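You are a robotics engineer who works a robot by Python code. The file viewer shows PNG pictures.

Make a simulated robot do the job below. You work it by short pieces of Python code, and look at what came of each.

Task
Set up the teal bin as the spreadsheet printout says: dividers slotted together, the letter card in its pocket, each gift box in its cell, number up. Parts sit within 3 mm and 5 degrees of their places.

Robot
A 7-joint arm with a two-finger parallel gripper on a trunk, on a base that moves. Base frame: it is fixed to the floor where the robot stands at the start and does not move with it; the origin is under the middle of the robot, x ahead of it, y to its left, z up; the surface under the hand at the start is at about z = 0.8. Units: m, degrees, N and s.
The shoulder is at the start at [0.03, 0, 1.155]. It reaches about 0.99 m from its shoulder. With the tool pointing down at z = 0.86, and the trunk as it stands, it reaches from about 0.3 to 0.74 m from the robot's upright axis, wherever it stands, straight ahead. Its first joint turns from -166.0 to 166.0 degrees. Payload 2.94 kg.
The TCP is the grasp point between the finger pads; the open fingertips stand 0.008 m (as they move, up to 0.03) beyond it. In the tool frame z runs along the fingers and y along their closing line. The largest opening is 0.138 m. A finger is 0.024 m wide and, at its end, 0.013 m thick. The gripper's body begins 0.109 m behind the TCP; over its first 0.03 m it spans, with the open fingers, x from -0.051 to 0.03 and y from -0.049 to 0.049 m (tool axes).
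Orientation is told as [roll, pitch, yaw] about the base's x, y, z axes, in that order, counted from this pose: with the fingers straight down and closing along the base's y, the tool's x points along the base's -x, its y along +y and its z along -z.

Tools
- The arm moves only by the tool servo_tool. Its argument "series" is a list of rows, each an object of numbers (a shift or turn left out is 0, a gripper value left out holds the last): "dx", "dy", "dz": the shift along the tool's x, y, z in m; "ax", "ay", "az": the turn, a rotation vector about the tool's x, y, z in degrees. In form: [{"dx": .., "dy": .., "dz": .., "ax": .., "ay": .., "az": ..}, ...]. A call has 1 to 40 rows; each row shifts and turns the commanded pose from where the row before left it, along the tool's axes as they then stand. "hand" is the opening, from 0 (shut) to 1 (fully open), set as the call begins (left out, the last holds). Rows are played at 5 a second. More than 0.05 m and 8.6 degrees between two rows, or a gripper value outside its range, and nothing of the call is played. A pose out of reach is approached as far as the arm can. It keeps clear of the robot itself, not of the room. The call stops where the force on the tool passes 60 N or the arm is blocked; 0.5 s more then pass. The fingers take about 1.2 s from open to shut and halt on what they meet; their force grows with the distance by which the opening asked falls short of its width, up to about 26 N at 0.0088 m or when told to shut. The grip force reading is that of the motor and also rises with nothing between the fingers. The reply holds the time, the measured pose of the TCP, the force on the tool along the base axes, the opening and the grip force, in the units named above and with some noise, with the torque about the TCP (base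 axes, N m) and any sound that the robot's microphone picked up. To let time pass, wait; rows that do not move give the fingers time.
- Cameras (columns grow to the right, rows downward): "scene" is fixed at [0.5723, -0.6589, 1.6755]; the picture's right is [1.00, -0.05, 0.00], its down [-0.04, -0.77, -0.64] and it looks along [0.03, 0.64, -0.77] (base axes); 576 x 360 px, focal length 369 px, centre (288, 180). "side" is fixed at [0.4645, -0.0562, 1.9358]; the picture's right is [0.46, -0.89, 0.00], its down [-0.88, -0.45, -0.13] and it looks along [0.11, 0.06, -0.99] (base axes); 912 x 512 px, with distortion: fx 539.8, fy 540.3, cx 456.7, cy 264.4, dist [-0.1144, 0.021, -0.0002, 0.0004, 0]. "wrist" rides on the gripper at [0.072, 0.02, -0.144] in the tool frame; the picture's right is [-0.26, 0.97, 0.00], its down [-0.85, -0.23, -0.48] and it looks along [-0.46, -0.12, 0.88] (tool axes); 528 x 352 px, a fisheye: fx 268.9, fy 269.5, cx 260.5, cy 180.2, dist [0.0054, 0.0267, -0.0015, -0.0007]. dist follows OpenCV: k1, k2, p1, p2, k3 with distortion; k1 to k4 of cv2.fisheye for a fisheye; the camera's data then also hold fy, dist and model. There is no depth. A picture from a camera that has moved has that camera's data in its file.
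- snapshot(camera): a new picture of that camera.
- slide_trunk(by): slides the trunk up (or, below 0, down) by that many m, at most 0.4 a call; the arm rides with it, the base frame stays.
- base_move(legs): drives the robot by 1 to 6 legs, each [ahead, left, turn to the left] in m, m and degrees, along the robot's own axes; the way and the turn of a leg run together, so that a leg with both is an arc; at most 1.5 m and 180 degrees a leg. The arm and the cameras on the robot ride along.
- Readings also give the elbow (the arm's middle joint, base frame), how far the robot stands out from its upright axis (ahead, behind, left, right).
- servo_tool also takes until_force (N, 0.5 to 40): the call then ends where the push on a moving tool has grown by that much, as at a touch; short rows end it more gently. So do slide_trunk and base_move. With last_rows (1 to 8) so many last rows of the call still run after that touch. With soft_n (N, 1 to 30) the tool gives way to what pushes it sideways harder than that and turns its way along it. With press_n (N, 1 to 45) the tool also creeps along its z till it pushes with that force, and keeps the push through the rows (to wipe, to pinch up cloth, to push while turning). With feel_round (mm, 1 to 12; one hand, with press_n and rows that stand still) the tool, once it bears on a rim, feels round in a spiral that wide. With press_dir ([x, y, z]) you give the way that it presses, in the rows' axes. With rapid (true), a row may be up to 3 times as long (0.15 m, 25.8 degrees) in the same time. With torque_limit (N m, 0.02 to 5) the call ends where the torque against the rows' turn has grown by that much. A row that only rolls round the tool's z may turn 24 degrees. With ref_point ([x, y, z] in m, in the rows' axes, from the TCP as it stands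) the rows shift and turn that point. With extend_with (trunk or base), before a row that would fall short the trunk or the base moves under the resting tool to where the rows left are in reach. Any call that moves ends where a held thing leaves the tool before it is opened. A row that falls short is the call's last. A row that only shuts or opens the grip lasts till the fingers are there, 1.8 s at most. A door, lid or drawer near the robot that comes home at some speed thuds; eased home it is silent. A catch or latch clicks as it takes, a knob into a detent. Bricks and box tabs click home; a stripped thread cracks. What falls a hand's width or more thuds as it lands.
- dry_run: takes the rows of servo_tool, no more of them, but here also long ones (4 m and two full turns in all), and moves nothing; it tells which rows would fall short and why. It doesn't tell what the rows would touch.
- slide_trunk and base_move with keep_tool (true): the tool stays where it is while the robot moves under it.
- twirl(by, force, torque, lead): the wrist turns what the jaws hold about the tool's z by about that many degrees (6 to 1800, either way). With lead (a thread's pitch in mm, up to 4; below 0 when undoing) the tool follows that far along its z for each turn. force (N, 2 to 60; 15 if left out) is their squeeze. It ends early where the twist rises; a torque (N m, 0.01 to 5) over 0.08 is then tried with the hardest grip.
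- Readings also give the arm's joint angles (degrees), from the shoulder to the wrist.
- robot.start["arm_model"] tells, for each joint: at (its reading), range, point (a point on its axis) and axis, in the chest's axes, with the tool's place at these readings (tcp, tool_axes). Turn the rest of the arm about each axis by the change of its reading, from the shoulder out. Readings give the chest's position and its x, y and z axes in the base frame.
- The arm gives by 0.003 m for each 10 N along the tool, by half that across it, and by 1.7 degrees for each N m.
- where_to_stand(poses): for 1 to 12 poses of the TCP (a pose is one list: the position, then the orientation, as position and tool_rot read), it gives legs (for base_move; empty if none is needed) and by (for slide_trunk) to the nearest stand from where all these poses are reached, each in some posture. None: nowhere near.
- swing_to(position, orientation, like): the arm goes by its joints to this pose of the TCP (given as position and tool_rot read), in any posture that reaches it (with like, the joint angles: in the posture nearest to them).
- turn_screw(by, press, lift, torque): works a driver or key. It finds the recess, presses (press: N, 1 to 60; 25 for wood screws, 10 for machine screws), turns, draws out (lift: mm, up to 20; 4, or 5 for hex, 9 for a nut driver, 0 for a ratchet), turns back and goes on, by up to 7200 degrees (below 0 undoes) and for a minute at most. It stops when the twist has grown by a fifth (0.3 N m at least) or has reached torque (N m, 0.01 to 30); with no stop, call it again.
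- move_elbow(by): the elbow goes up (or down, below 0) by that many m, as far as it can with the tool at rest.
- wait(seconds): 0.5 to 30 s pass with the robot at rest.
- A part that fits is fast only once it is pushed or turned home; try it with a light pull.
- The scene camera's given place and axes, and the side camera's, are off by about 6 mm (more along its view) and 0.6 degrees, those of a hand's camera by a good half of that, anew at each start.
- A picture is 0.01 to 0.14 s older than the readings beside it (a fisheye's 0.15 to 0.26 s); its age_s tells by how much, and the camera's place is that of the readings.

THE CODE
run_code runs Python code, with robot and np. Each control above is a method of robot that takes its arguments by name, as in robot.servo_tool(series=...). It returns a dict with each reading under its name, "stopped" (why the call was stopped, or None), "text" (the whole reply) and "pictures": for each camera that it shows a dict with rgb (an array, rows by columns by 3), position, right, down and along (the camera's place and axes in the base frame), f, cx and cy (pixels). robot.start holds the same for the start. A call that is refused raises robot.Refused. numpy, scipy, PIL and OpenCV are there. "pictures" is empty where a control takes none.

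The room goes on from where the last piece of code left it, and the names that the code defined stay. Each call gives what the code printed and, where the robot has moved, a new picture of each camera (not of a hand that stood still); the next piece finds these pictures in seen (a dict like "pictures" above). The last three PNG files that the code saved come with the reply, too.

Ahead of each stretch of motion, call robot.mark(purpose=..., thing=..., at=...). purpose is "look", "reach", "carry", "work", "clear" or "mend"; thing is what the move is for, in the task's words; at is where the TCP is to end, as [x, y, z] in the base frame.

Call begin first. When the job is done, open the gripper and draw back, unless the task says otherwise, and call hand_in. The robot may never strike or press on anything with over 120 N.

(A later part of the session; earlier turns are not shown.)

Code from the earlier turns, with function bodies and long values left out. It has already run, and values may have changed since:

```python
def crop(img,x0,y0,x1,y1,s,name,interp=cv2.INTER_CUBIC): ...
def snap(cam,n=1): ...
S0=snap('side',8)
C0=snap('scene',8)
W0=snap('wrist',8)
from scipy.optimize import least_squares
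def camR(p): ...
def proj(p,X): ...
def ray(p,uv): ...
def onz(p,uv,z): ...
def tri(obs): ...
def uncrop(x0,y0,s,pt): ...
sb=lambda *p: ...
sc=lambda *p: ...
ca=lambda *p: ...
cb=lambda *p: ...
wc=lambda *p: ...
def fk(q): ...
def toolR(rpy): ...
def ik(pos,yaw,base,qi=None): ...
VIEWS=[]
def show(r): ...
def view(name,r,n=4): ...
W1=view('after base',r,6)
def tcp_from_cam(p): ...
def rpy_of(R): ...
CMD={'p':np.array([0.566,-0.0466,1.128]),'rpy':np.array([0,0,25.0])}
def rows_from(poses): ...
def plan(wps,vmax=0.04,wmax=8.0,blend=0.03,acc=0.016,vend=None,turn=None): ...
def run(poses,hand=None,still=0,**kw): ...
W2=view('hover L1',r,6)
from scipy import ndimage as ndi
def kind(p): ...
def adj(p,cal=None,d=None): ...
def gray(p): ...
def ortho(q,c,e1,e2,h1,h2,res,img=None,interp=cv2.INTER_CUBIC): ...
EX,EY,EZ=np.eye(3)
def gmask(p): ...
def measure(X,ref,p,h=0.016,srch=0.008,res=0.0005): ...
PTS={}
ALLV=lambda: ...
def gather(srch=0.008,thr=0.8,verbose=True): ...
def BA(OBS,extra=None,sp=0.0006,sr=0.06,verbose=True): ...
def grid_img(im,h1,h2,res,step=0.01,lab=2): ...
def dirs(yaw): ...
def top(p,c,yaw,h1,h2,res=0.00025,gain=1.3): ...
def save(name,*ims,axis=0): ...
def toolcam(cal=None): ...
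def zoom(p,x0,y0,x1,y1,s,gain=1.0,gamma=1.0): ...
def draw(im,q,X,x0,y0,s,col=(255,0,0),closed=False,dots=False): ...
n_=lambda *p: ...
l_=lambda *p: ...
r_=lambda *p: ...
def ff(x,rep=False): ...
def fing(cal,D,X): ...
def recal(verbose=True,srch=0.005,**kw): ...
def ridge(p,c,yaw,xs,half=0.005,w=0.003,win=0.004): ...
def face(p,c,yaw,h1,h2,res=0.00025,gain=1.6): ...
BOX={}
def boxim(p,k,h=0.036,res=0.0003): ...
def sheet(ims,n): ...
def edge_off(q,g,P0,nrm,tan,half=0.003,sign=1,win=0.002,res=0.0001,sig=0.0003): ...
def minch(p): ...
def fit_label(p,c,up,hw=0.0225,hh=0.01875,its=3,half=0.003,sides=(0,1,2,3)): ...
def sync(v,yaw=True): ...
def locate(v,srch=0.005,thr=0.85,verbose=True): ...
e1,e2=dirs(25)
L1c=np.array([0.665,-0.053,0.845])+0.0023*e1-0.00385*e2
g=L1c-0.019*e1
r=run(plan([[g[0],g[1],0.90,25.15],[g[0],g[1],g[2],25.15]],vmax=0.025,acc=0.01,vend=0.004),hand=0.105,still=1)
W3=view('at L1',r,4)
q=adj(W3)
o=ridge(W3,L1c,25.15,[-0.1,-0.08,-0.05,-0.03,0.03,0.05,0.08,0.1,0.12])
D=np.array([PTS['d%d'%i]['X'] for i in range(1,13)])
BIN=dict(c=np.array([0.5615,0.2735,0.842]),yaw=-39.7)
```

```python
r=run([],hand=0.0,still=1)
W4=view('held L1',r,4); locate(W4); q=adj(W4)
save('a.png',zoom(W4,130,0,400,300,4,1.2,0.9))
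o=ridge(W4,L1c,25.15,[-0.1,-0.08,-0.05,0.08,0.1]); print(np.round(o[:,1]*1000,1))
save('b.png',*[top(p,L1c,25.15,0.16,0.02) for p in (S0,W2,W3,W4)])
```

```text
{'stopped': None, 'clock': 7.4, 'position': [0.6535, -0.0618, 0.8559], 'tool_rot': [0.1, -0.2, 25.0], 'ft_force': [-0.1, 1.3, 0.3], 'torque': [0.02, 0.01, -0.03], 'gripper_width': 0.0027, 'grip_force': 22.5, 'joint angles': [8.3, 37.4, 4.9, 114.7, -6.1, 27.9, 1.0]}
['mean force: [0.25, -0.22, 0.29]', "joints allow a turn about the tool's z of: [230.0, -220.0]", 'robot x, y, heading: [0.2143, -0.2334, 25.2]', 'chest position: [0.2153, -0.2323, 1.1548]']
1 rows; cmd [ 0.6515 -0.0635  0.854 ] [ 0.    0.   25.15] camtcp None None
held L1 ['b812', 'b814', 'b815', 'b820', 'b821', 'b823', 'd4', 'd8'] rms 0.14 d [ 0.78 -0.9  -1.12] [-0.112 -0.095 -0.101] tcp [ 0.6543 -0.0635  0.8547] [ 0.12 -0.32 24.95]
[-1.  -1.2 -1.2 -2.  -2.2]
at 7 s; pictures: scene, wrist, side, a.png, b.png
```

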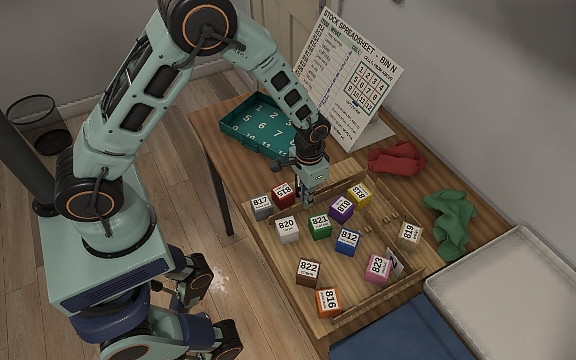

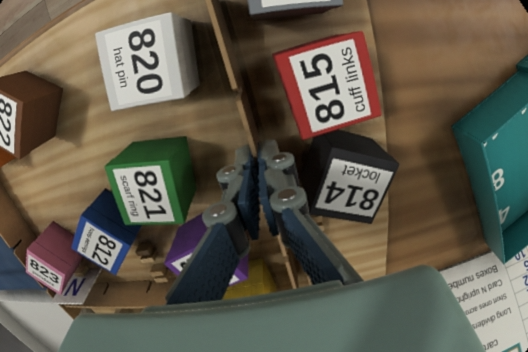

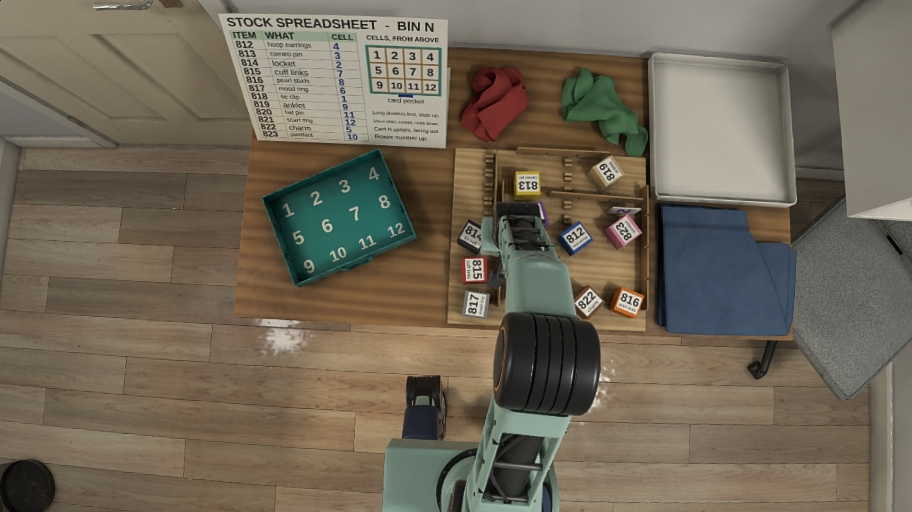

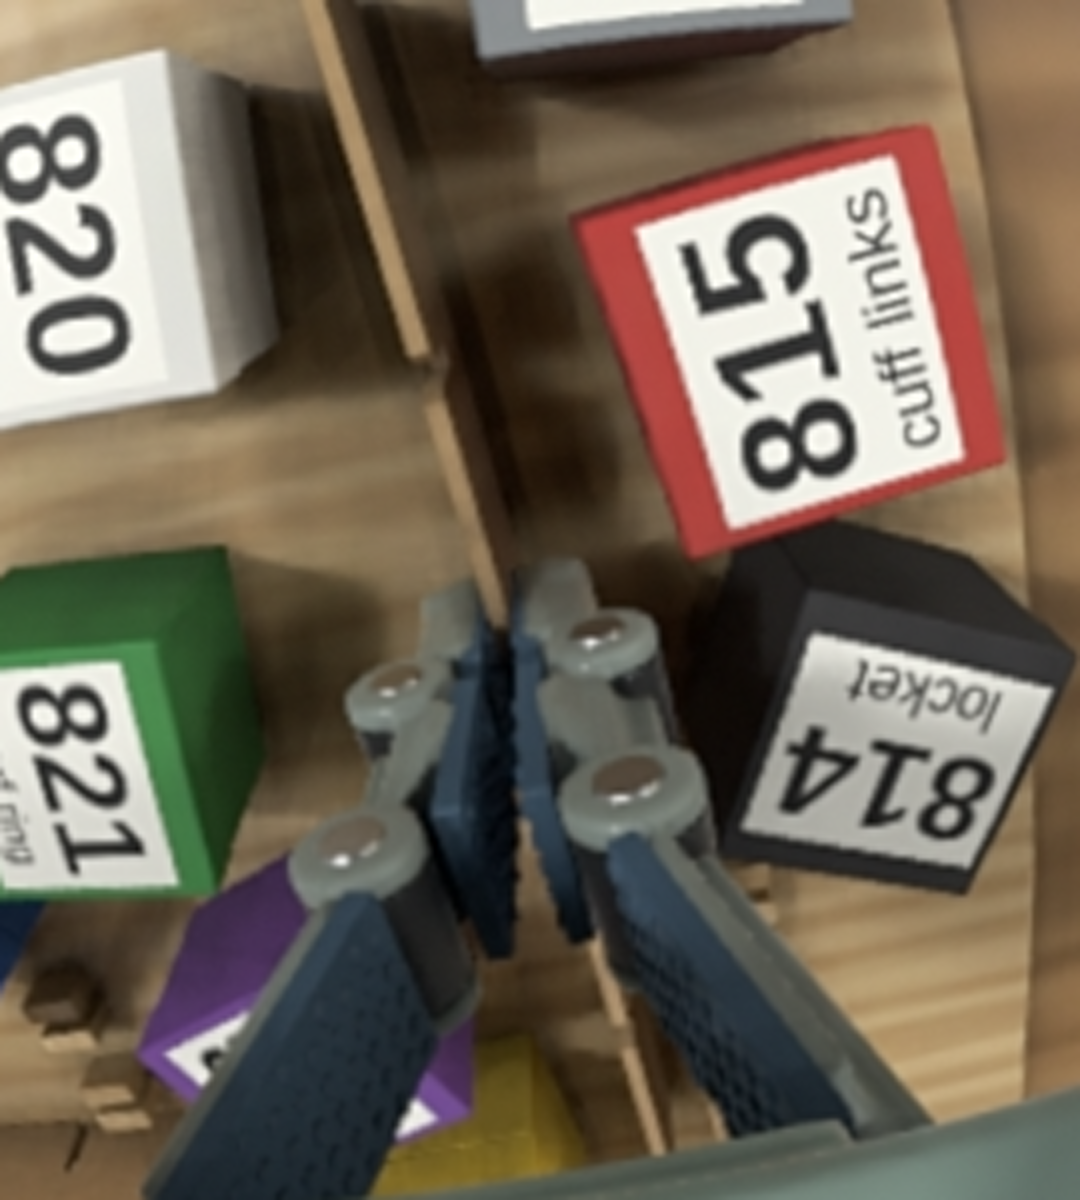

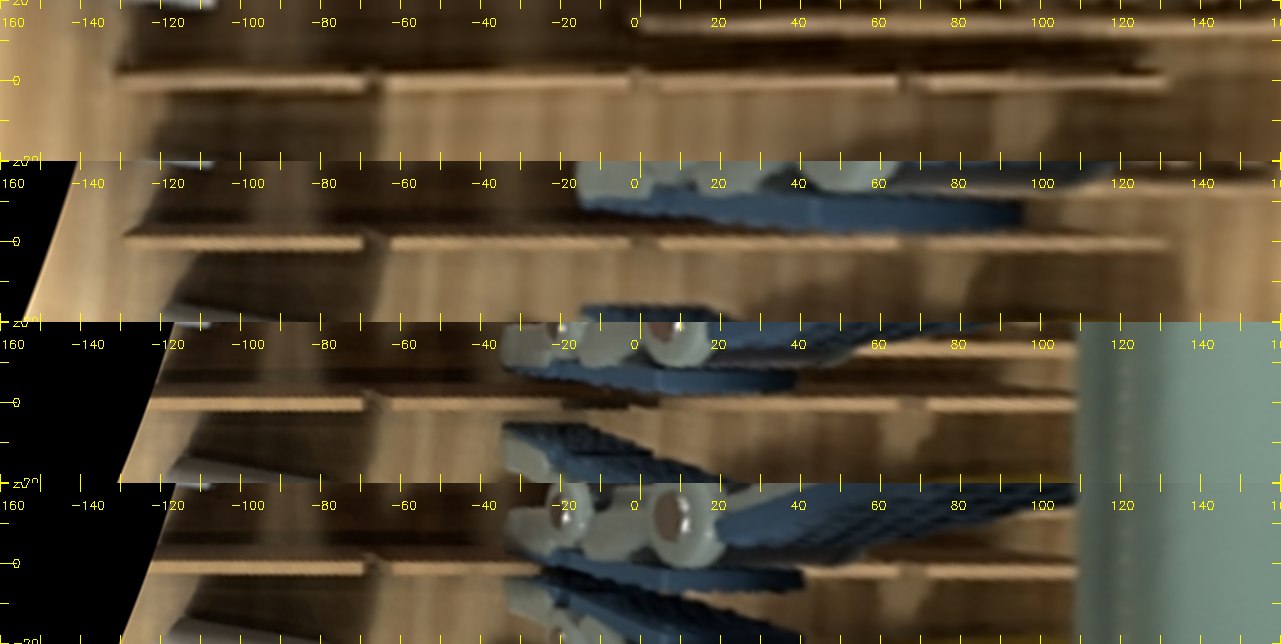

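```python
def rim_fit(views,c,yaw,z,hx=0.1334,hy=0.1001,verbose=True):
    """fit centre, turn and height of the bin's rim from its bright top strip"""
    c=np.array([c[0],c[1],z])
    for it in range(3):
        ex,ey=dirs(yaw); A=[];b=[]
        for p in views:
            q=adj(p); g=gray(p); gm=gmask(p)
            for si,(n,h,t,L) in enumerate([(ey,hy,ex,hx),(-ey,hy,ex,hx),(ex,hx,ey,hy),(-ex,hx,ey,hy)]):
                for s_ in np.linspace(-0.9,0.9,12)*L:
                    rel=n*h+t*s_; P=c+rel; uv=proj(q,P)[0]
                    if not(3<uv[0]<g.shape[1]-4 and 3<uv[1]<g.shape[0]-4) or gm[int(uv[1]),int(uv[0])]==0: continue
                    ch=p.setdefault('teal',None)
                    if ch is None: f=p['f32']; ch=p['teal']=np.ascontiguousarray(f[...,1])
                    im,_=ortho(q,P,t,n,0.003,0.005,0.0002,ch); pr=ndi.gaussian_filter1d(im.mean(1),2); y=(np.arange(len(pr))-(len(pr)-1)/2)*0.0002
                    col,_=ortho(q,P,t,n,0.001,0.001,0.001,p['f32']); col=col.mean((0,1))
                    if col[1]<col[0]*1.15 or col[1]<col[2]: continue
                    d2=-ndi.gaussian_filter1d(im.mean(1),5,order=2); i=np.argmax(np.where(abs(y)<0.003,d2,-1e9))
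                    o=y[i]+0.0002*0.5*(d2[i-1]-d2[i+1])/(d2[i-1]-2*d2[i]+d2[i+1]+1e-12) if abs(y[i])<0.0028 else None
                    if o is None: continue
                    v=P-q['position']; A.append([n[0],n[1],np.cross(EZ,rel)@n,si>=2,si<2,-(v@n)/v[2]]); b.append(o)
        A=np.array(A,float); b=np.array(b); w=np.ones(len(b))
        for j in range(8):
            x=np.linalg.lstsq(np.r_[A*w[:,None],np.eye(6)[3:]*0.1],np.r_[b*w,0,0,0],rcond=None)[0]; e=b-A@x; w=1/np.sqrt(1+(e/0.0002)**2)
        c[:2]+=x[:2]; yaw+=np.degrees(x[2]); hx+=x[3]; hy+=x[4]; c[2]+=x[5]
    if verbose: print('rim',c,round(yaw,2),'half',round(hx*1000,2),round(hy*1000,2),'n',len(b),'mad',round(np.median(abs(e))*1000,2))
    return c,yaw
c,yaw=rim_fit([S0,C0,W0,W1,W2],BIN['c']+0.0025*dirs(-39.7)[0],-39.7,0.843)
BIN['c'],BIN['yaw']=c,yaw
def binpt(a,b,z=None):
    ex,ey=dirs(BIN['yaw']); P=BIN['c']+a*ex+b*ey
    if z is not None: P[2]=z
    return P
sync(W4)
tgt=binpt(-0.0165,0.03335,0.905); print(tgt)
p0=CMD['p']
robot.mark(purpose='carry',thing='long divider',at=tgt.tolist())
poses=plan([[p0[0],p0[1],0.955,CMD['rpy'][2]],[tgt[0],tgt[1],0.945,BIN['yaw']],[tgt[0],tgt[1],tgt[2],BIN['yaw']]],blend=0.03,acc=0.012)
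for p,a in poses: print(p,a[2].round(1))
```

```text
rim [0.5629 0.2726 0.8404] -39.58 half 134.55 100.99 n 158 mad 0.2
sync: true [ 0.6543 -0.0635  0.8547] [ 0.12 -0.32 24.95] minus cmd [2.8 0.  0.7]
[0.5714 0.3088 0.905 ]
[ 0.6543 -0.0635  0.8666] 25.0
[ 0.6543 -0.0635  0.8904] 25.0
[ 0.6543 -0.0635  0.926 ] 24.9
[ 0.6495 -0.0417  0.9538] 21.2
[ 0.6409 -0.0031  0.9534] 14.5
[0.6323 0.0356 0.9523] 7.8
[0.6236 0.0743 0.9513] 1.1
[0.615  0.1129 0.9503] -5.6
[0.6064 0.1516 0.9492] -12.3
[0.5978 0.1902 0.9482] -19.0
[0.5892 0.2289 0.9471] -25.7
[0.5806 0.2676 0.9461] -32.4
[0.5732 0.3007 0.9385] -38.2
[0.5714 0.3088 0.9169] -39.6
[0.5714 0.3088 0.905 ] -39.6
at 7 s; pictures: none, as the robot has not moved
```

```python
tgt=binpt(-0.0165,0.0336,0.903)
poses=plan([[p0[0],p0[1],0.965,CMD['rpy'][2]],[tgt[0],tgt[1],0.945,BIN['yaw']],[tgt[0],tgt[1],tgt[2],BIN['yaw']]],blend=0.03,acc=0.011)
r=run(poses,still=2)
W5=view('L1 over bin',r,6); locate(W5)
save('a.png',zoom(W5,0,0,528,352,2.5,1.2,0.9))
```

```text
{'stopped': None, 'clock': 11.1, 'position': [0.5678, 0.3113, 0.9007], 'tool_rot': [0.2, 0.2, -39.2], 'ft_force': [-0.5, -0.2, 0.2], 'torque': [0.02, 0.03, 0.04], 'gripper_width': 0.0027, 'grip_force': 22.7, 'joint angles': [-36.8, 54.1, -5.9, 69.5, 5.7, 56.4, 94.3]}
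['mean force: [0.29, 0.55, -0.36]', "joints allow a turn about the tool's z of: [100.0, -300.0]", 'robot x, y, heading: [0.2143, -0.2334, 25.2]', 'chest position: [0.2152, -0.2324, 1.1548]']
18 rows; cmd [0.5716 0.309  0.903 ] [  0.       0.     -39.5814] camtcp None None
L1 over bin ['d1', 'd2', 'd5', 'd6', 'd9', 'd10', 'd11'] rms 0.07 d [ 2.54  3.6  -0.16] [ 0.051 -0.03  -0.078] tcp [0.5691 0.3142 0.9022] [  0.3    0.07 -39.12]
at 11 s; pictures: scene, wrist, side, a.png
```

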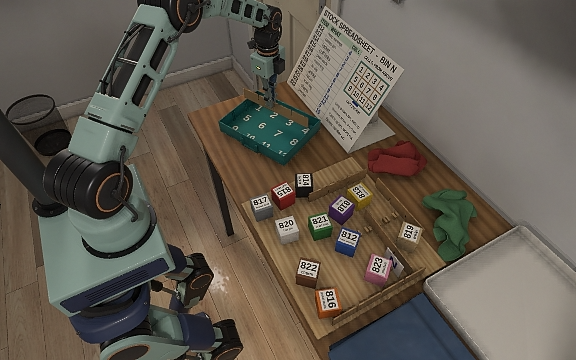

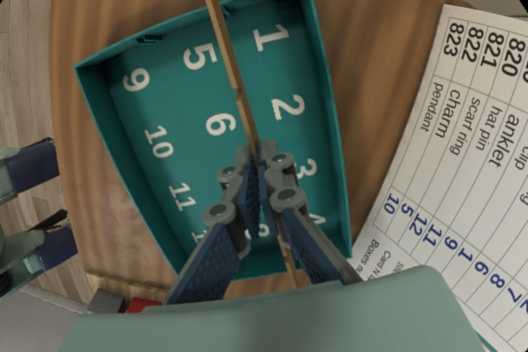

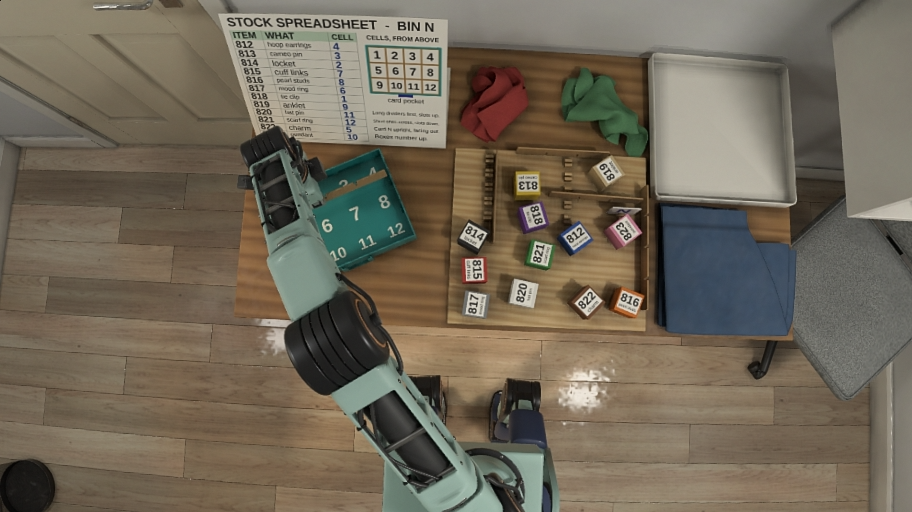

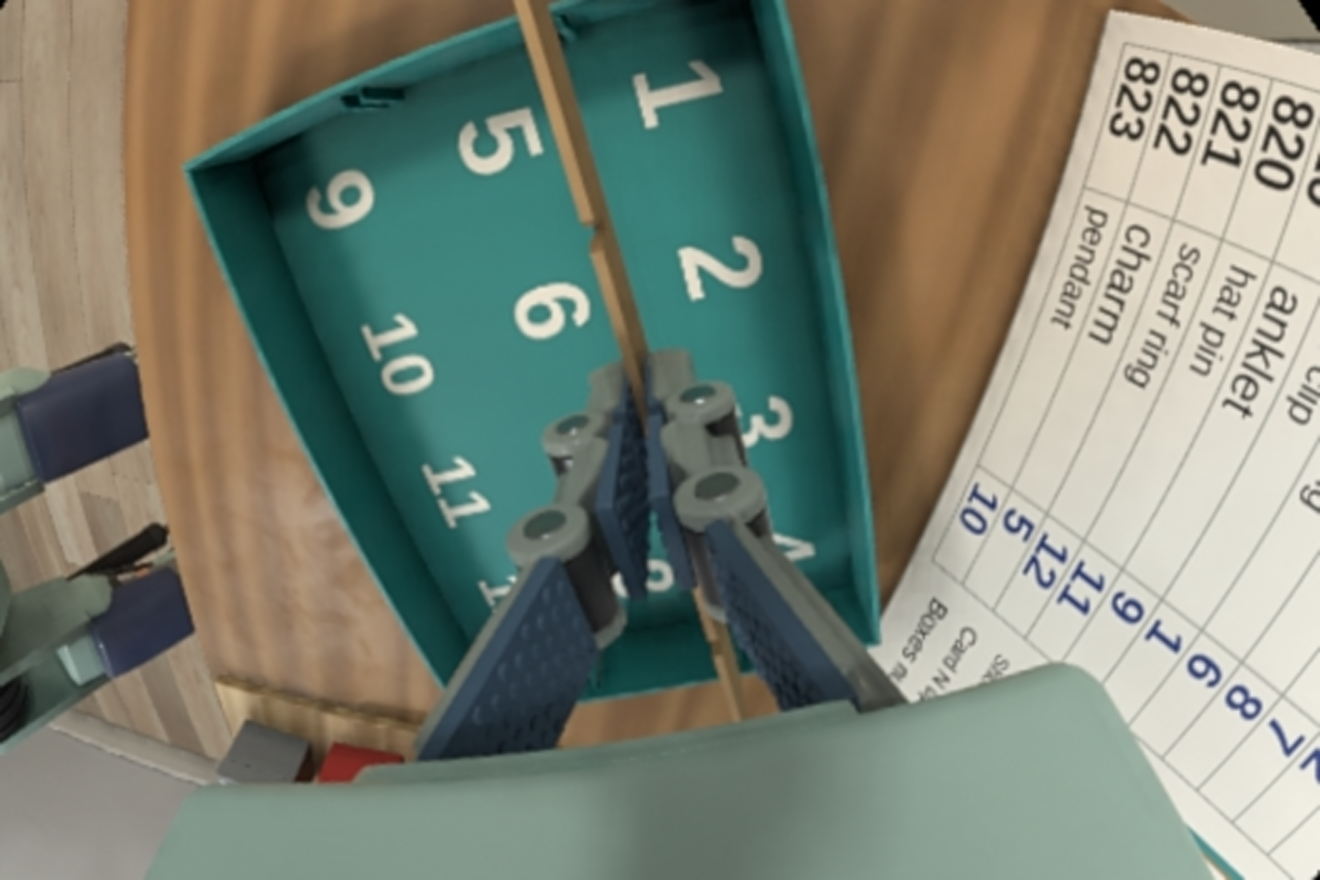

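```python
OBS=recal(sp=0.0009,sr=0.09,srch=0.007); OBS=recal(False,sp=0.0009,sr=0.09)
for v in VIEWS: print(v['name'],adj(v)['tcp'],np.round((np.array(v['r']['position'])-adj(v)['tcp'])*1000,1),np.round(rpy_of(adj(v)['R']),2),v['r']['tool_rot'])
c,yaw=rim_fit([S0,C0,W0,W1,W2,W5],BIN['c'],BIN['yaw'],BIN['c'][2]); BIN['c'],BIN['yaw']=c,yaw
c,yaw=rim_fit([S0,W5],BIN['c'],BIN['yaw'],BIN['c'][2])
save('a.png',top(W5,BIN['c'],BIN['yaw'],0.15,0.115,0.00025,1.6))
save('b.png',zoom(W5,110,0,260,70,8,1.8,0.9))
```

```text
side 24 rms 0.04 max 0.11 d8
scene 18 rms 0.04 max 0.11 d8
start 17 rms 0.03 max 0.08 d12
after base 19 rms 0.06 max 0.29 d7
hover L1 13 rms 0.05 max 0.15 b814
at L1 8 rms 0.03 max 0.07 d8
held L1 8 rms 0.04 max 0.09 d8
L1 over bin 7 rms 0.01 max 0.04 d1
side [ 3.4539 -0.358   1.1297] [-0.2556  0.2221  0.3041] sd [3.1905 2.7062 1.9677] [0.1389 0.1686 0.0755]
scene [  2.7876   6.3584 -13.3681] [-0.4628  0.2877 -0.2743] sd [2.1112 1.743  2.623 ] [0.107  0.1443 0.0797]
mount [ 0.7472  0.6383 -1.9298] [ 0.0265 -0.1808 -0.2221] sd [0.2961 0.2461 1.204 ] [0.0707 0.092  0.0683]
start [0.68 0.08 0.1 ] [ 0.004 -0.074  0.002]
after base [-0.57  0.04 -0.17] [-0.034  0.008  0.068]
hover L1 [-0.01 -0.69 -0.34] [0.008 0.08  0.054]
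at L1 [-1.58  0.11  0.84] [0.034 0.014 0.067]
held L1 [ 0.05 -0.76 -0.43] [-0.087 -0.086 -0.058]
L1 over bin [1.29 1.08 0.27] [ 0.013 -0.023 -0.026]
floor 0.801233734647327
start [0.3963 0.02   1.1274] [ 1.2  0.2 -0. ] [ 0.   -0.07  0.  ] [0.0, 0.0, 0.0]
after base [ 0.5661 -0.0476  1.1279] [-0.5  2.3  0.3] [ 0.   -0.03 25.06] [0.1, 0.0, 25.0]
hover L1 [ 0.6431 -0.063   0.9356] [0.1 0.7 0.1] [ 0.18 -0.22 24.99] [0.1, -0.2, 25.0]
at L1 [ 0.6532 -0.0632  0.8557] [ 1.2  2.  -1.7] [ 0.15 -0.28 25.  ] [0.1, -0.2, 25.0]
held L1 [ 0.6536 -0.0634  0.8554] [-0.1  1.6  0.5] [ 0.15 -0.32 25.  ] [0.1, -0.2, 25.0]
L1 over bin [0.5679 0.3116 0.9026] [-0.1 -0.3 -1.9] [  0.26   0.05 -39.07] [0.2, 0.2, -39.2]
rim [0.5615 0.2709 0.8421] -39.48 half 133.88 100.44 n 197 mad 0.2
rim [0.5616 0.2709 0.8421] -39.48 half 133.94 100.38 n 82 mad 0.12
at 11 s; pictures: a.png, b.png
```

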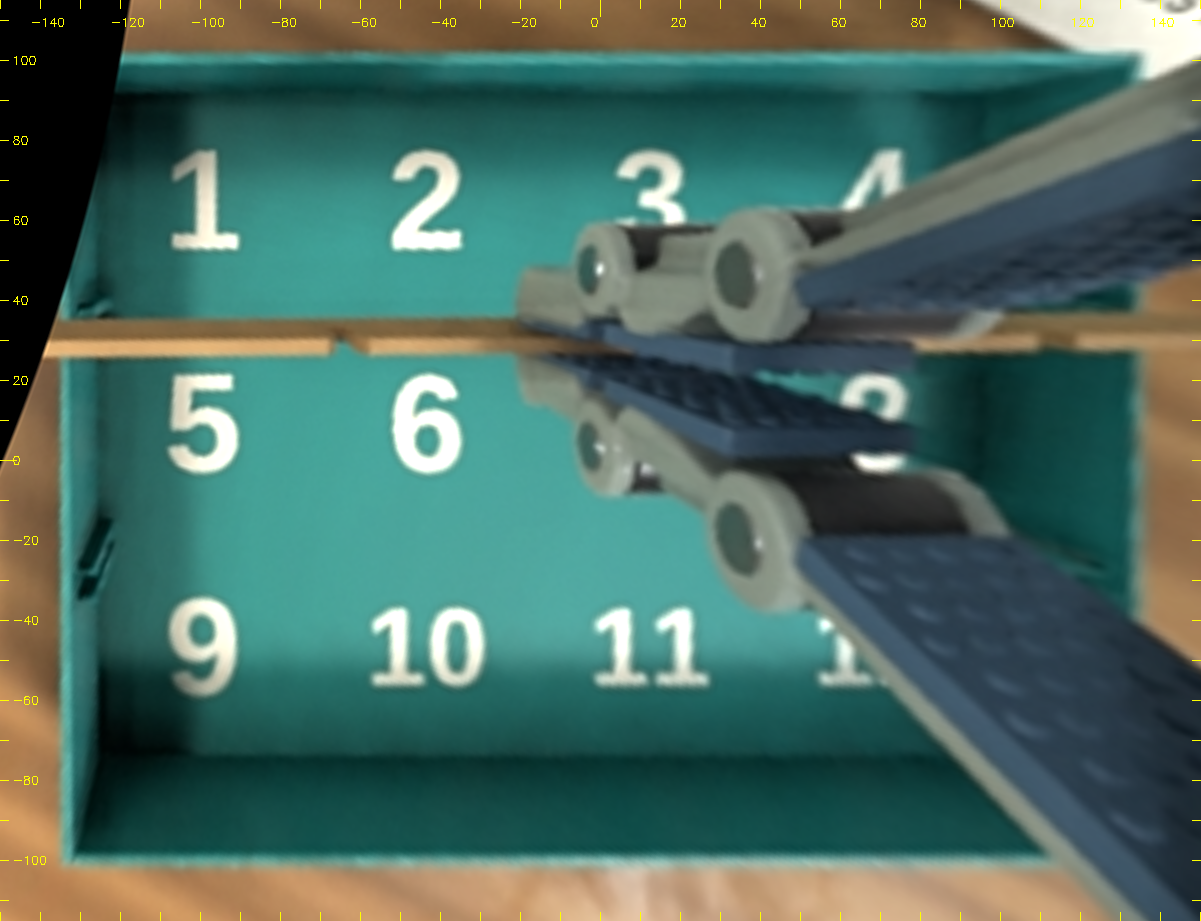

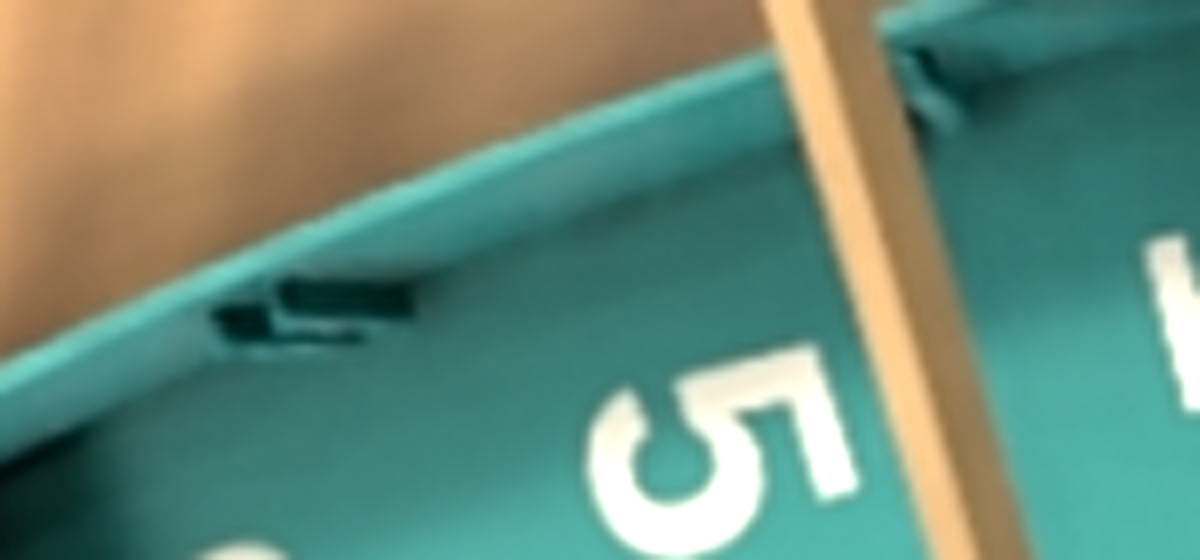

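```python
S5=snap('side',6); C5=snap('scene',6); S5['name']='s5'; C5['name']='c5'
TC=toolcam()
def toolortho(v,c,e1,e2,h1,h2,res=0.00025,gain=1.3):
    q=toolcam(); im,_=ortho(q,c,e1,e2,h1,h2,res,v['f32']); return grid_img(np.clip(im*gain,0,255).astype(np.uint8),h1,h2,res)
def inhand_ridge(v,z,xs,w=0.003):
    q=toolcam(); out=[]
    for x in xs:
        a,_=edge_off(q,gray(v),np.array([x,-w/2,z]),EY,EX,half=0.0015,sign=0,win=0.004,sig=0.0002)
        b,_=edge_off(q,gray(v),np.array([x,w/2,z]),EY,EX,half=0.0015,sign=-1,win=0.004,sig=0.0002)
        out.append([x,(a-w/2),(b+w/2),(a+b)/2])
    return np.round(np.array(out)*1000,2)
print(inhand_ridge(W5,0.010,[0.095,0.08,0.065,0.04,0.025,-0.065,-0.075,-0.1,-0.115]))
print(inhand_ridge(W4,0.010,[0.095,0.08,0.065,0.04,0.025,-0.065,-0.075,-0.1,-0.115]))
save('a.png',toolortho(W4,[0,0,0.010],-EX,-EY,0.16,0.015),toolortho(W5,[0,0,0.010],-EX,-EY,0.16,0.015),toolortho(W5,[0,0.0015,0.03],-EX,EZ,0.16,0.035))
q=adj(W5); ztop=(q['tcp']+q['R']@[-0.017,0,0.010]); print('div top centre',ztop)
ex,ey=dirs(BIN['yaw']); print('in bin',(ztop-BIN['c'])@ex,(ztop-BIN['c'])@ey)
cc=binpt(0,(ztop-BIN['c'])@ey-0.0015,0.87)
save('b.png',face(S5,cc,BIN['yaw'],0.16,0.04),face(C5,cc,BIN['yaw'],0.16,0.04),top(S5,binpt(0,0.0335,ztop[2]),BIN['yaw'],0.16,0.02),top(C5,binpt(0,0.0335,ztop[2]),BIN['yaw'],0.16,0.02))
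save('c.png',*[face(p,binpt(-0.129,0,0.822),BIN['yaw']+90,0.11,0.03,0.0002,2.5) for p in (W1,S0,C0)])
```

```text
[[  95.     -1.84    1.2    -0.32]
 [  80.     -1.87    1.27   -0.3 ]
 [  65.     -1.87    1.22   -0.32]
 [  40.     -1.87    1.18   -0.34]
 [  25.     -2.12    1.12   -0.5 ]
 [ -65.     -2.      1.53   -0.23]
 [ -75.     -2.05    0.94   -0.55]
 [-100.     -1.99    1.04   -0.47]
 [-115.     -1.7     0.98   -0.36]]
[[  95.     -1.89    1.16   -0.37]
 [  80.     -2.03    1.2    -0.41]
 [  65.     -2.04    1.19   -0.42]
 [  40.     -1.89    1.2    -0.35]
 [  25.     -1.57    1.18   -0.19]
 [ -65.     -1.99    0.65   -0.67]
 [ -75.     -2.01    1.19   -0.41]
 [-100.     -2.17    1.2    -0.48]
 [-115.     -2.      1.13   -0.43]]
div top centre [0.5811 0.301  0.8926]
in bin -0.004019351289443417 0.03566928406682086
at 11 s; pictures: a.png, b.png, c.png
```

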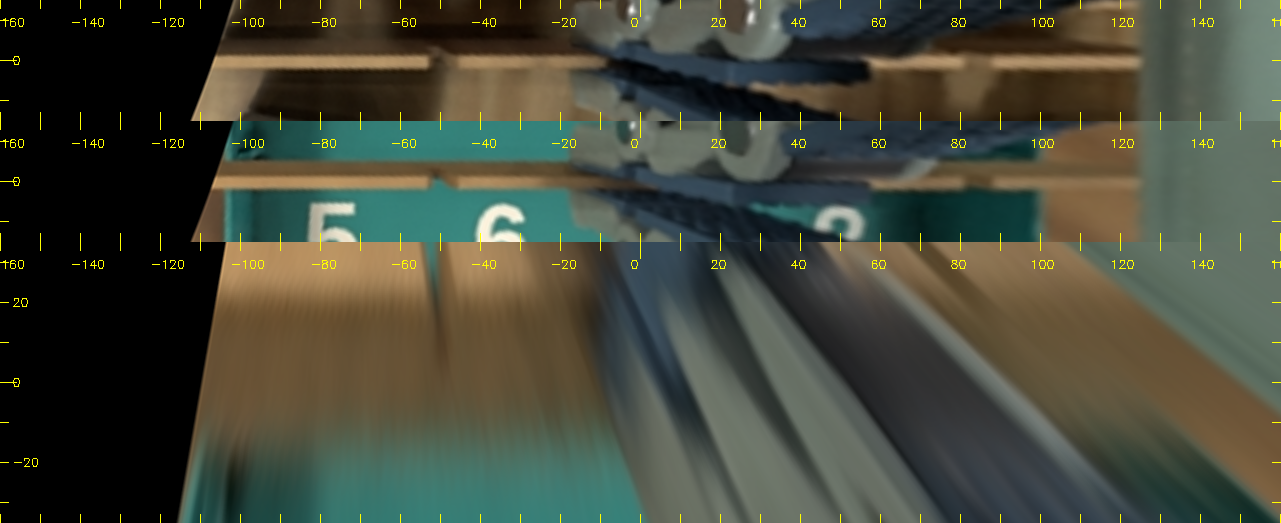

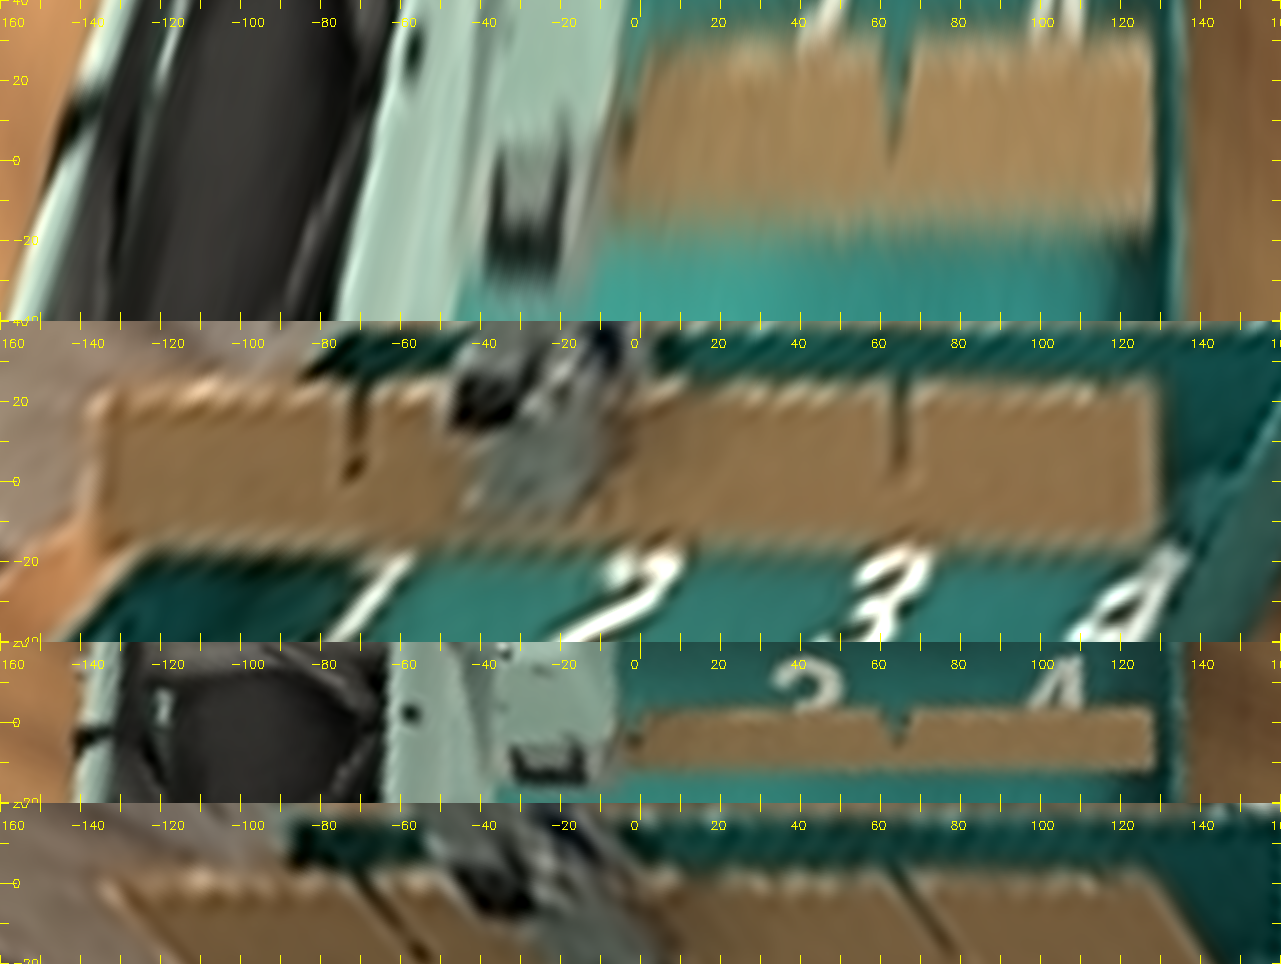

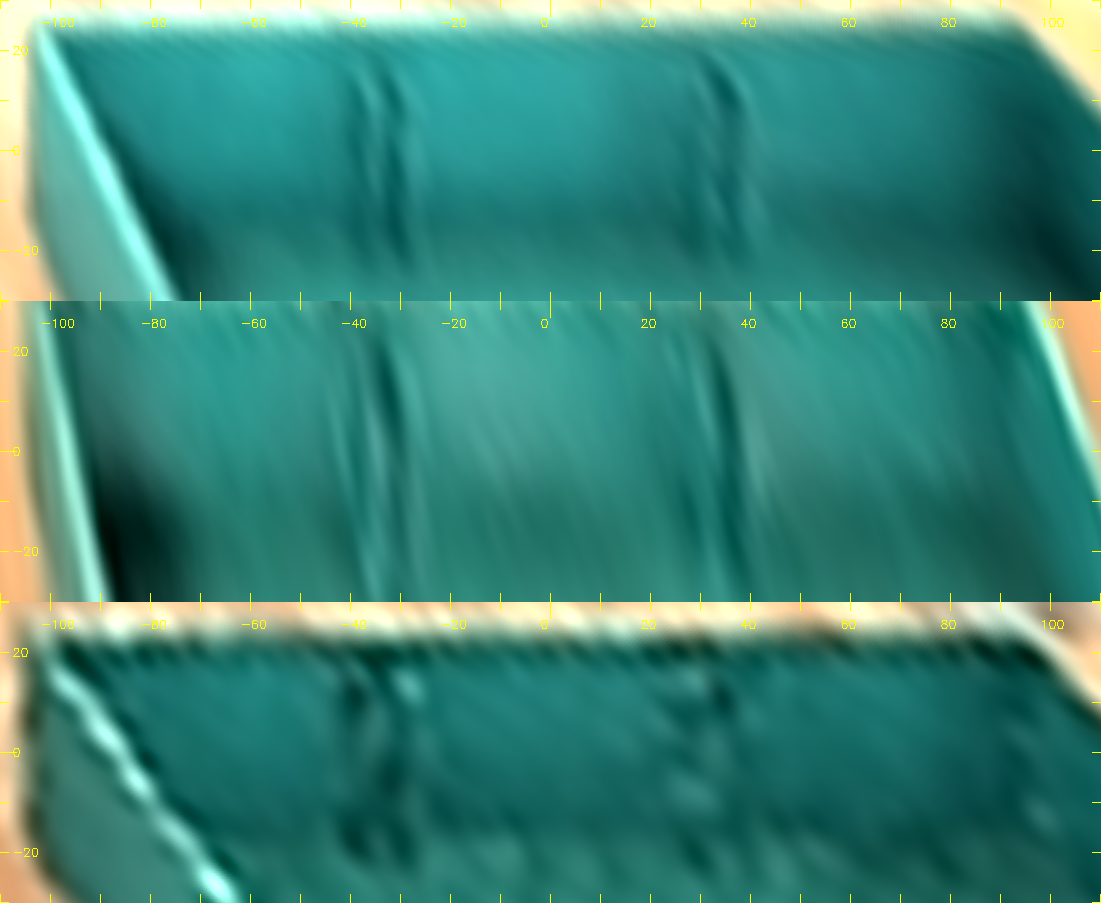

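```python
def held_in_bin(v,pts):
    q=adj(v); ex,ey=dirs(BIN['yaw']); out=[]
    for P in pts:
        X=q['tcp']+q['R']@np.array(P,float); out.append([(X-BIN['c'])@ex*1000,(X-BIN['c'])@ey*1000,X[2]*1000])
    return np.round(np.array(out),2)
HL=[[-0.0176,-0.00035,0.049],[0.1139,-0.0003,0.049],[-0.1491,-0.0004,0.049]]
print(held_in_bin(W5,HL))
sync(W5)
ex,ey=dirs(BIN['yaw'])
t=CMD['p']+0.0032*ex-0.0018*ey+np.array([0,0,-0.008])
robot.mark(purpose='carry',thing='long divider',at=[float(t[0]),float(t[1]),0.851])
r=run(plan([[*t,BIN['yaw']-0.03]],acc=0.004),still=2)
W6=view('L1 at rim',r,6); locate(W6); print(held_in_bin(W6,HL))
```

```text
[[  -3.45   35.5   853.6 ]
 [-134.95   34.61  853.71]
 [ 128.05   36.39  853.49]]
sync: true [0.5679 0.3116 0.9026] [  0.26   0.05 -39.07] minus cmd [-3.7  2.6 -0.4]
{'stopped': None, 'clock': 12.2, 'position': [0.569, 0.3074, 0.8944], 'tool_rot': [0.2, 0.1, -39.6], 'ft_force': [0.4, 0.5, 0.3], 'torque': [-0.02, 0.01, 0.01], 'gripper_width': 0.0027, 'grip_force': 22.9, 'joint angles': [-36.5, 54.4, -5.9, 70.4, 5.9, 55.3, 94.3]}
['mean force: [-0.09, 0.13, -0.25]', "joints allow a turn about the tool's z of: [100.0, -300.0]", 'robot x, y, heading: [0.2143, -0.2334, 25.2]', 'chest position: [0.2154, -0.2323, 1.1548]']
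5 rows; cmd [0.5692 0.3082 0.8946] [  0.      0.    -39.509] camtcp None None
L1 at rim ['d1', 'd2', 'd5', 'd6', 'd9', 'd10', 'd11'] rms 0.08 d [ 0.72 -0.29  2.03] [0.008 0.02  0.024] tcp [0.5698 0.3075 0.8954] [  0.23  -0.02 -39.59]
[[   0.72   33.33  846.41]
 [-130.78   33.63  846.36]
 [ 132.22   33.03  846.45]]
at 12 s; pictures: scene, wrist, side
```

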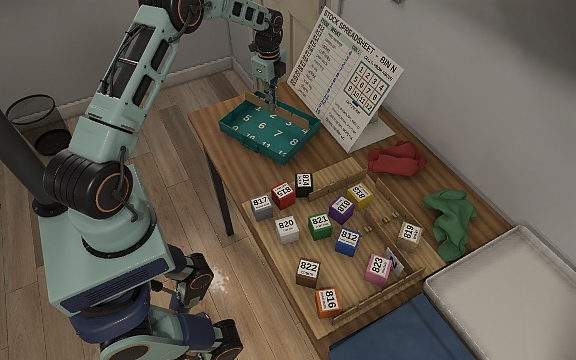

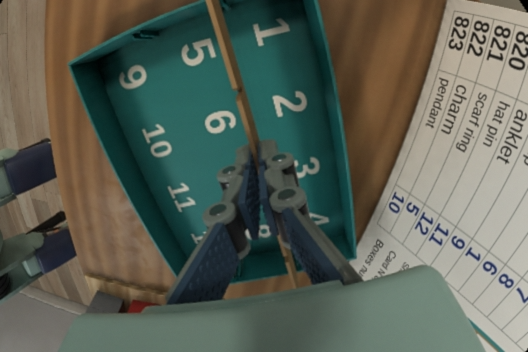

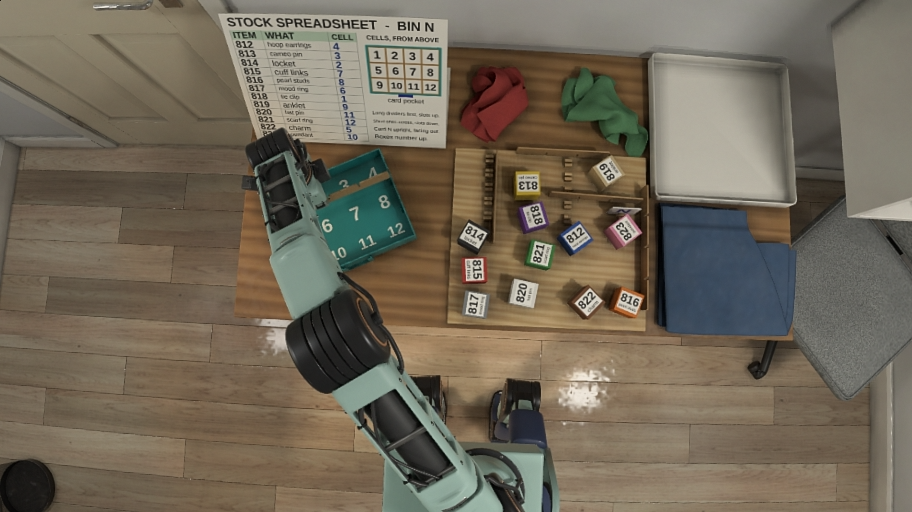

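```python
sync(W6)
p=CMD['p'].copy(); a=CMD['rpy'].copy(); a[2]+=0.08
t=p-0.0008*ex+0.0001*ey
zs=np.r_[0.001,0.0025,0.0045,0.007,0.010,0.013,0.016,np.arange(0.020,0.0401,0.004),0.0425,0.0445,0.046,0.0475]
poses=[(t-[0,0,z],a) for z in zs]
robot.mark(purpose='work',thing='long divider',at=[float(t[0]),float(t[1]),0.850])
r=run(poses,until_force=4)
W7=view('L1 in',r,4); locate(W7); print(held_in_bin(W7,HL))
save('a.png',zoom(W7,0,0,528,352,2.5,1.2,0.9))
```

```text
sync: true [0.5698 0.3075 0.8954] [  0.23  -0.02 -39.59] minus cmd [ 0.6 -0.7  0.8]
{'stopped': "stopped in row 17: the force on the tool changed by as much as was asked; the commanded pose now lies on the row's line, as far along as the tool got", 'clock': 16.2, 'position': [0.5694, 0.3078, 0.8503], 'tool_rot': [0.1, -0.2, -39.5], 'ft_force': [-0.5, -0.7, -0.6], 'torque': [-0.02, -0.07, 0.04], 'gripper_width': 0.0027, 'grip_force': 22.9, 'joint angles': [-36.5, 58.6, -5.8, 70.1, 6.2, 51.4, 94.1]}
["joints allow a turn about the tool's z of: [100.0, -300.0]", 'robot x, y, heading: [0.2143, -0.2334, 25.2]', 'chest position: [0.2153, -0.2323, 1.1547]', "stopped in row 17: the force on the tool changed by as much as was asked; the commanded pose now lies on the row's line, as far along as the tool got"]
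17 rows; cmd [0.5692 0.3081 0.8479] [  0.       0.     -39.5075] camtcp None None
L1 in ['d2', 'd5', 'd6', 'd8', 'd9', 'd10', 'd11'] rms 0.16 d [-0.28  1.1   1.3 ] [0.012 0.07  0.054] tcp [0.5697 0.3073 0.8508] [  0.19  -0.21 -39.47]
[[   0.96   33.08  801.82]
 [-130.54   33.11  801.35]
 [ 132.46   33.06  802.3 ]]
at 16 s; pictures: scene, wrist, side, a.png
```

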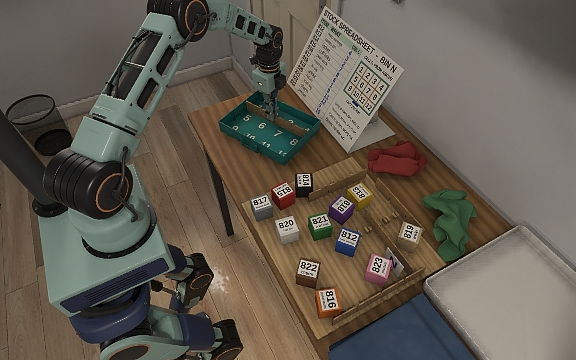

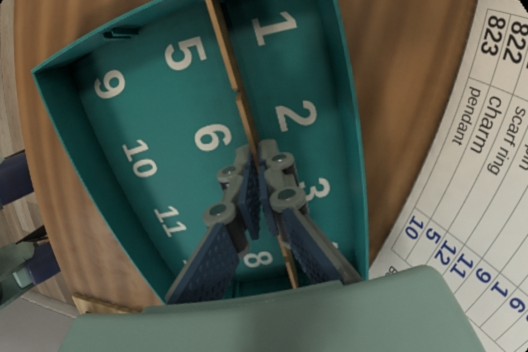

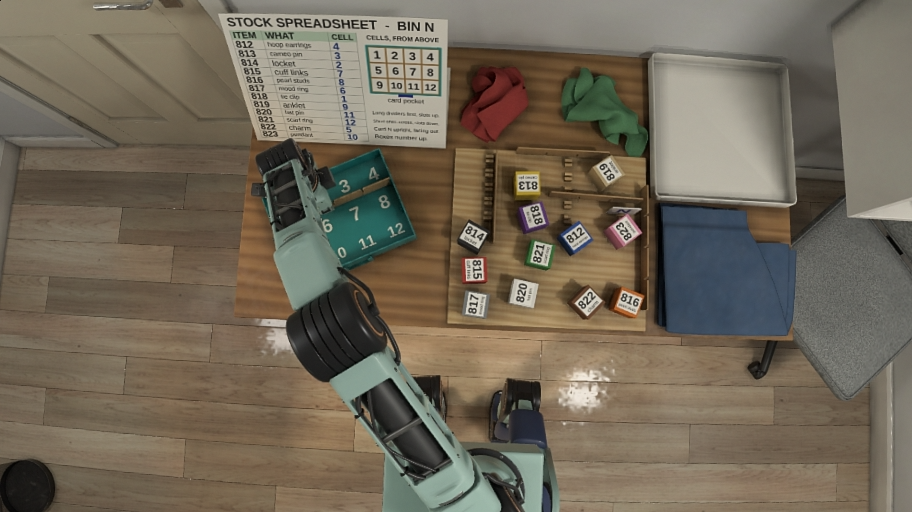

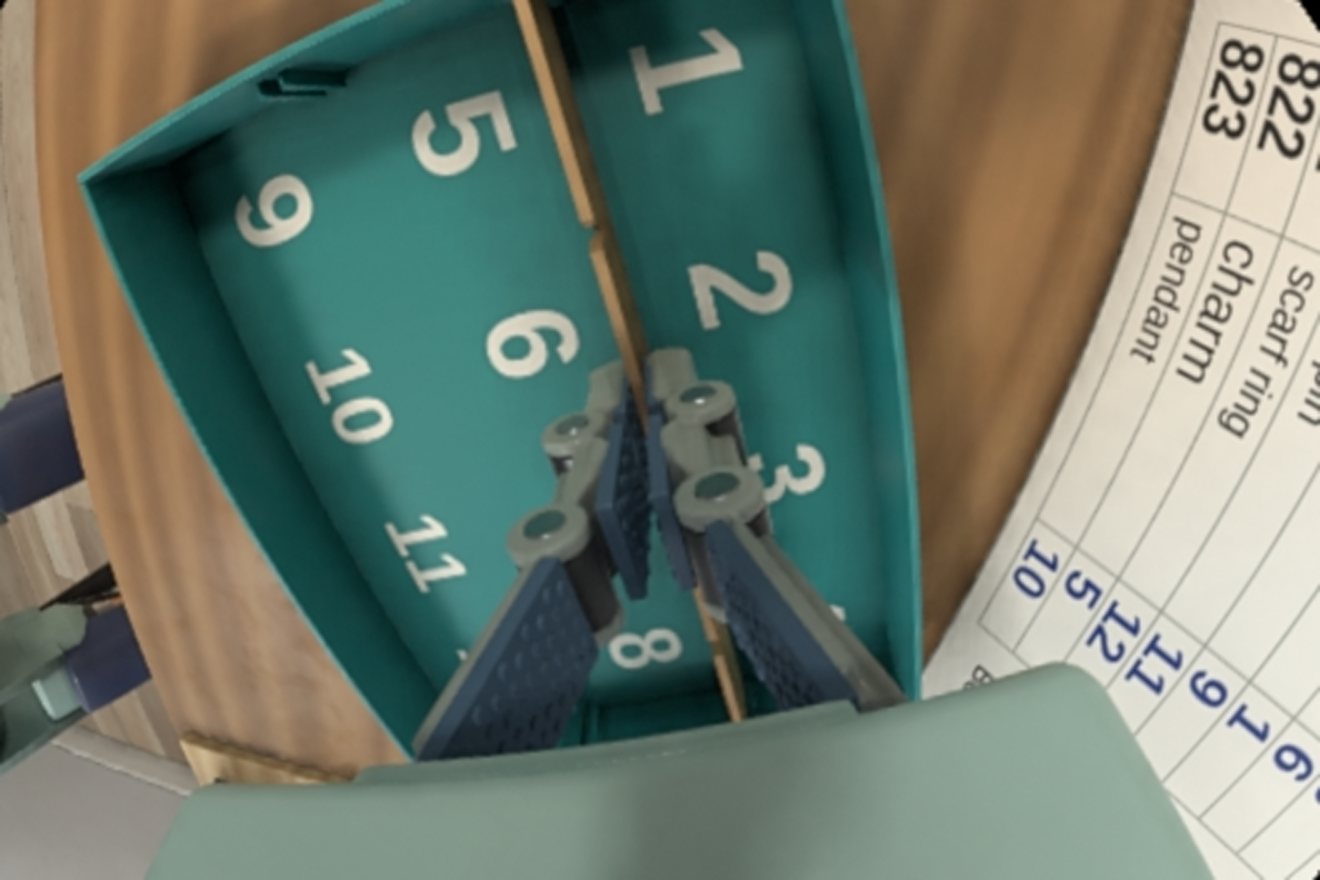

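```python
for k,b in BOX.items():
    b['c'][2]=PTS['b%d'%k]['X'][2]
    if k==820: c,up,sz,e=fit_label(S0,b['c'],b['up'],0.025,0.025)
    else: c,up,sz,e=fit_label(S0,b['c'],b['up'],0.0224,0.0183)
    b['c'],b['up']=c,up; print(k,c,round(up,1))
L2c=np.array([0.803,-0.331,0.845])
save('a.png',*[top(p,L2c,25,0.16,0.04) for p in (S0,C0,W1,W2)])
for p in (S0,C0,W1,W2):
    o=ridge(p,L2c,25,[-0.12,-0.1,-0.08,-0.05,-0.03,0.03,0.05,0.08,0.1,0.12]); print(p['name'],np.round(o[:,1]*1000,1),np.round(o[:,2].mean()*1000,1))
```

```text
812 [ 0.7491 -0.1892  0.8518] 63.2
813 [ 0.8036 -0.0494  0.8544] -151.3
814 [ 0.6529 -0.0001  0.8559] -1.9
815 [ 0.592  -0.0339  0.8576] -59.4
816 [ 0.6789 -0.3438  0.851 ] 4.9
817 [ 0.5317 -0.0686  0.8533] 108.7
818 [ 0.7472 -0.0911  0.8559] -46.5
819 [ 0.9064 -0.1869  0.8584] 149.9
820 [ 0.5962 -0.1445  0.8512] 104.8
821 [ 0.684  -0.1392  0.8535] 104.1
822 [ 0.6402 -0.2683  0.8551] 71.7
823 [ 0.809  -0.2717  0.8578] 153.1
side [ 0.  -0.5 -0.5 -0.4 -0.4 -0.5 -0.6 -0.6 -0.7 -0.7] 4.1
scene [-0.1 -0.2 -0.4 -0.3 -0.4 -0.2 -0.2 -0.1 -0.2 -0.2] 2.9
after base [-0.3 -0.5 -0.4 -0.7 -0.6 -0.8 -1.8 -1.8 -3.8  5. ] 4.5
hover L1 [-0.2 -0.6 -0.6 -0.8 -0.9 -1.9 -1.6 -2.1 -5.5 -5. ] 4.3
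at 16 s; pictures: a.png
```

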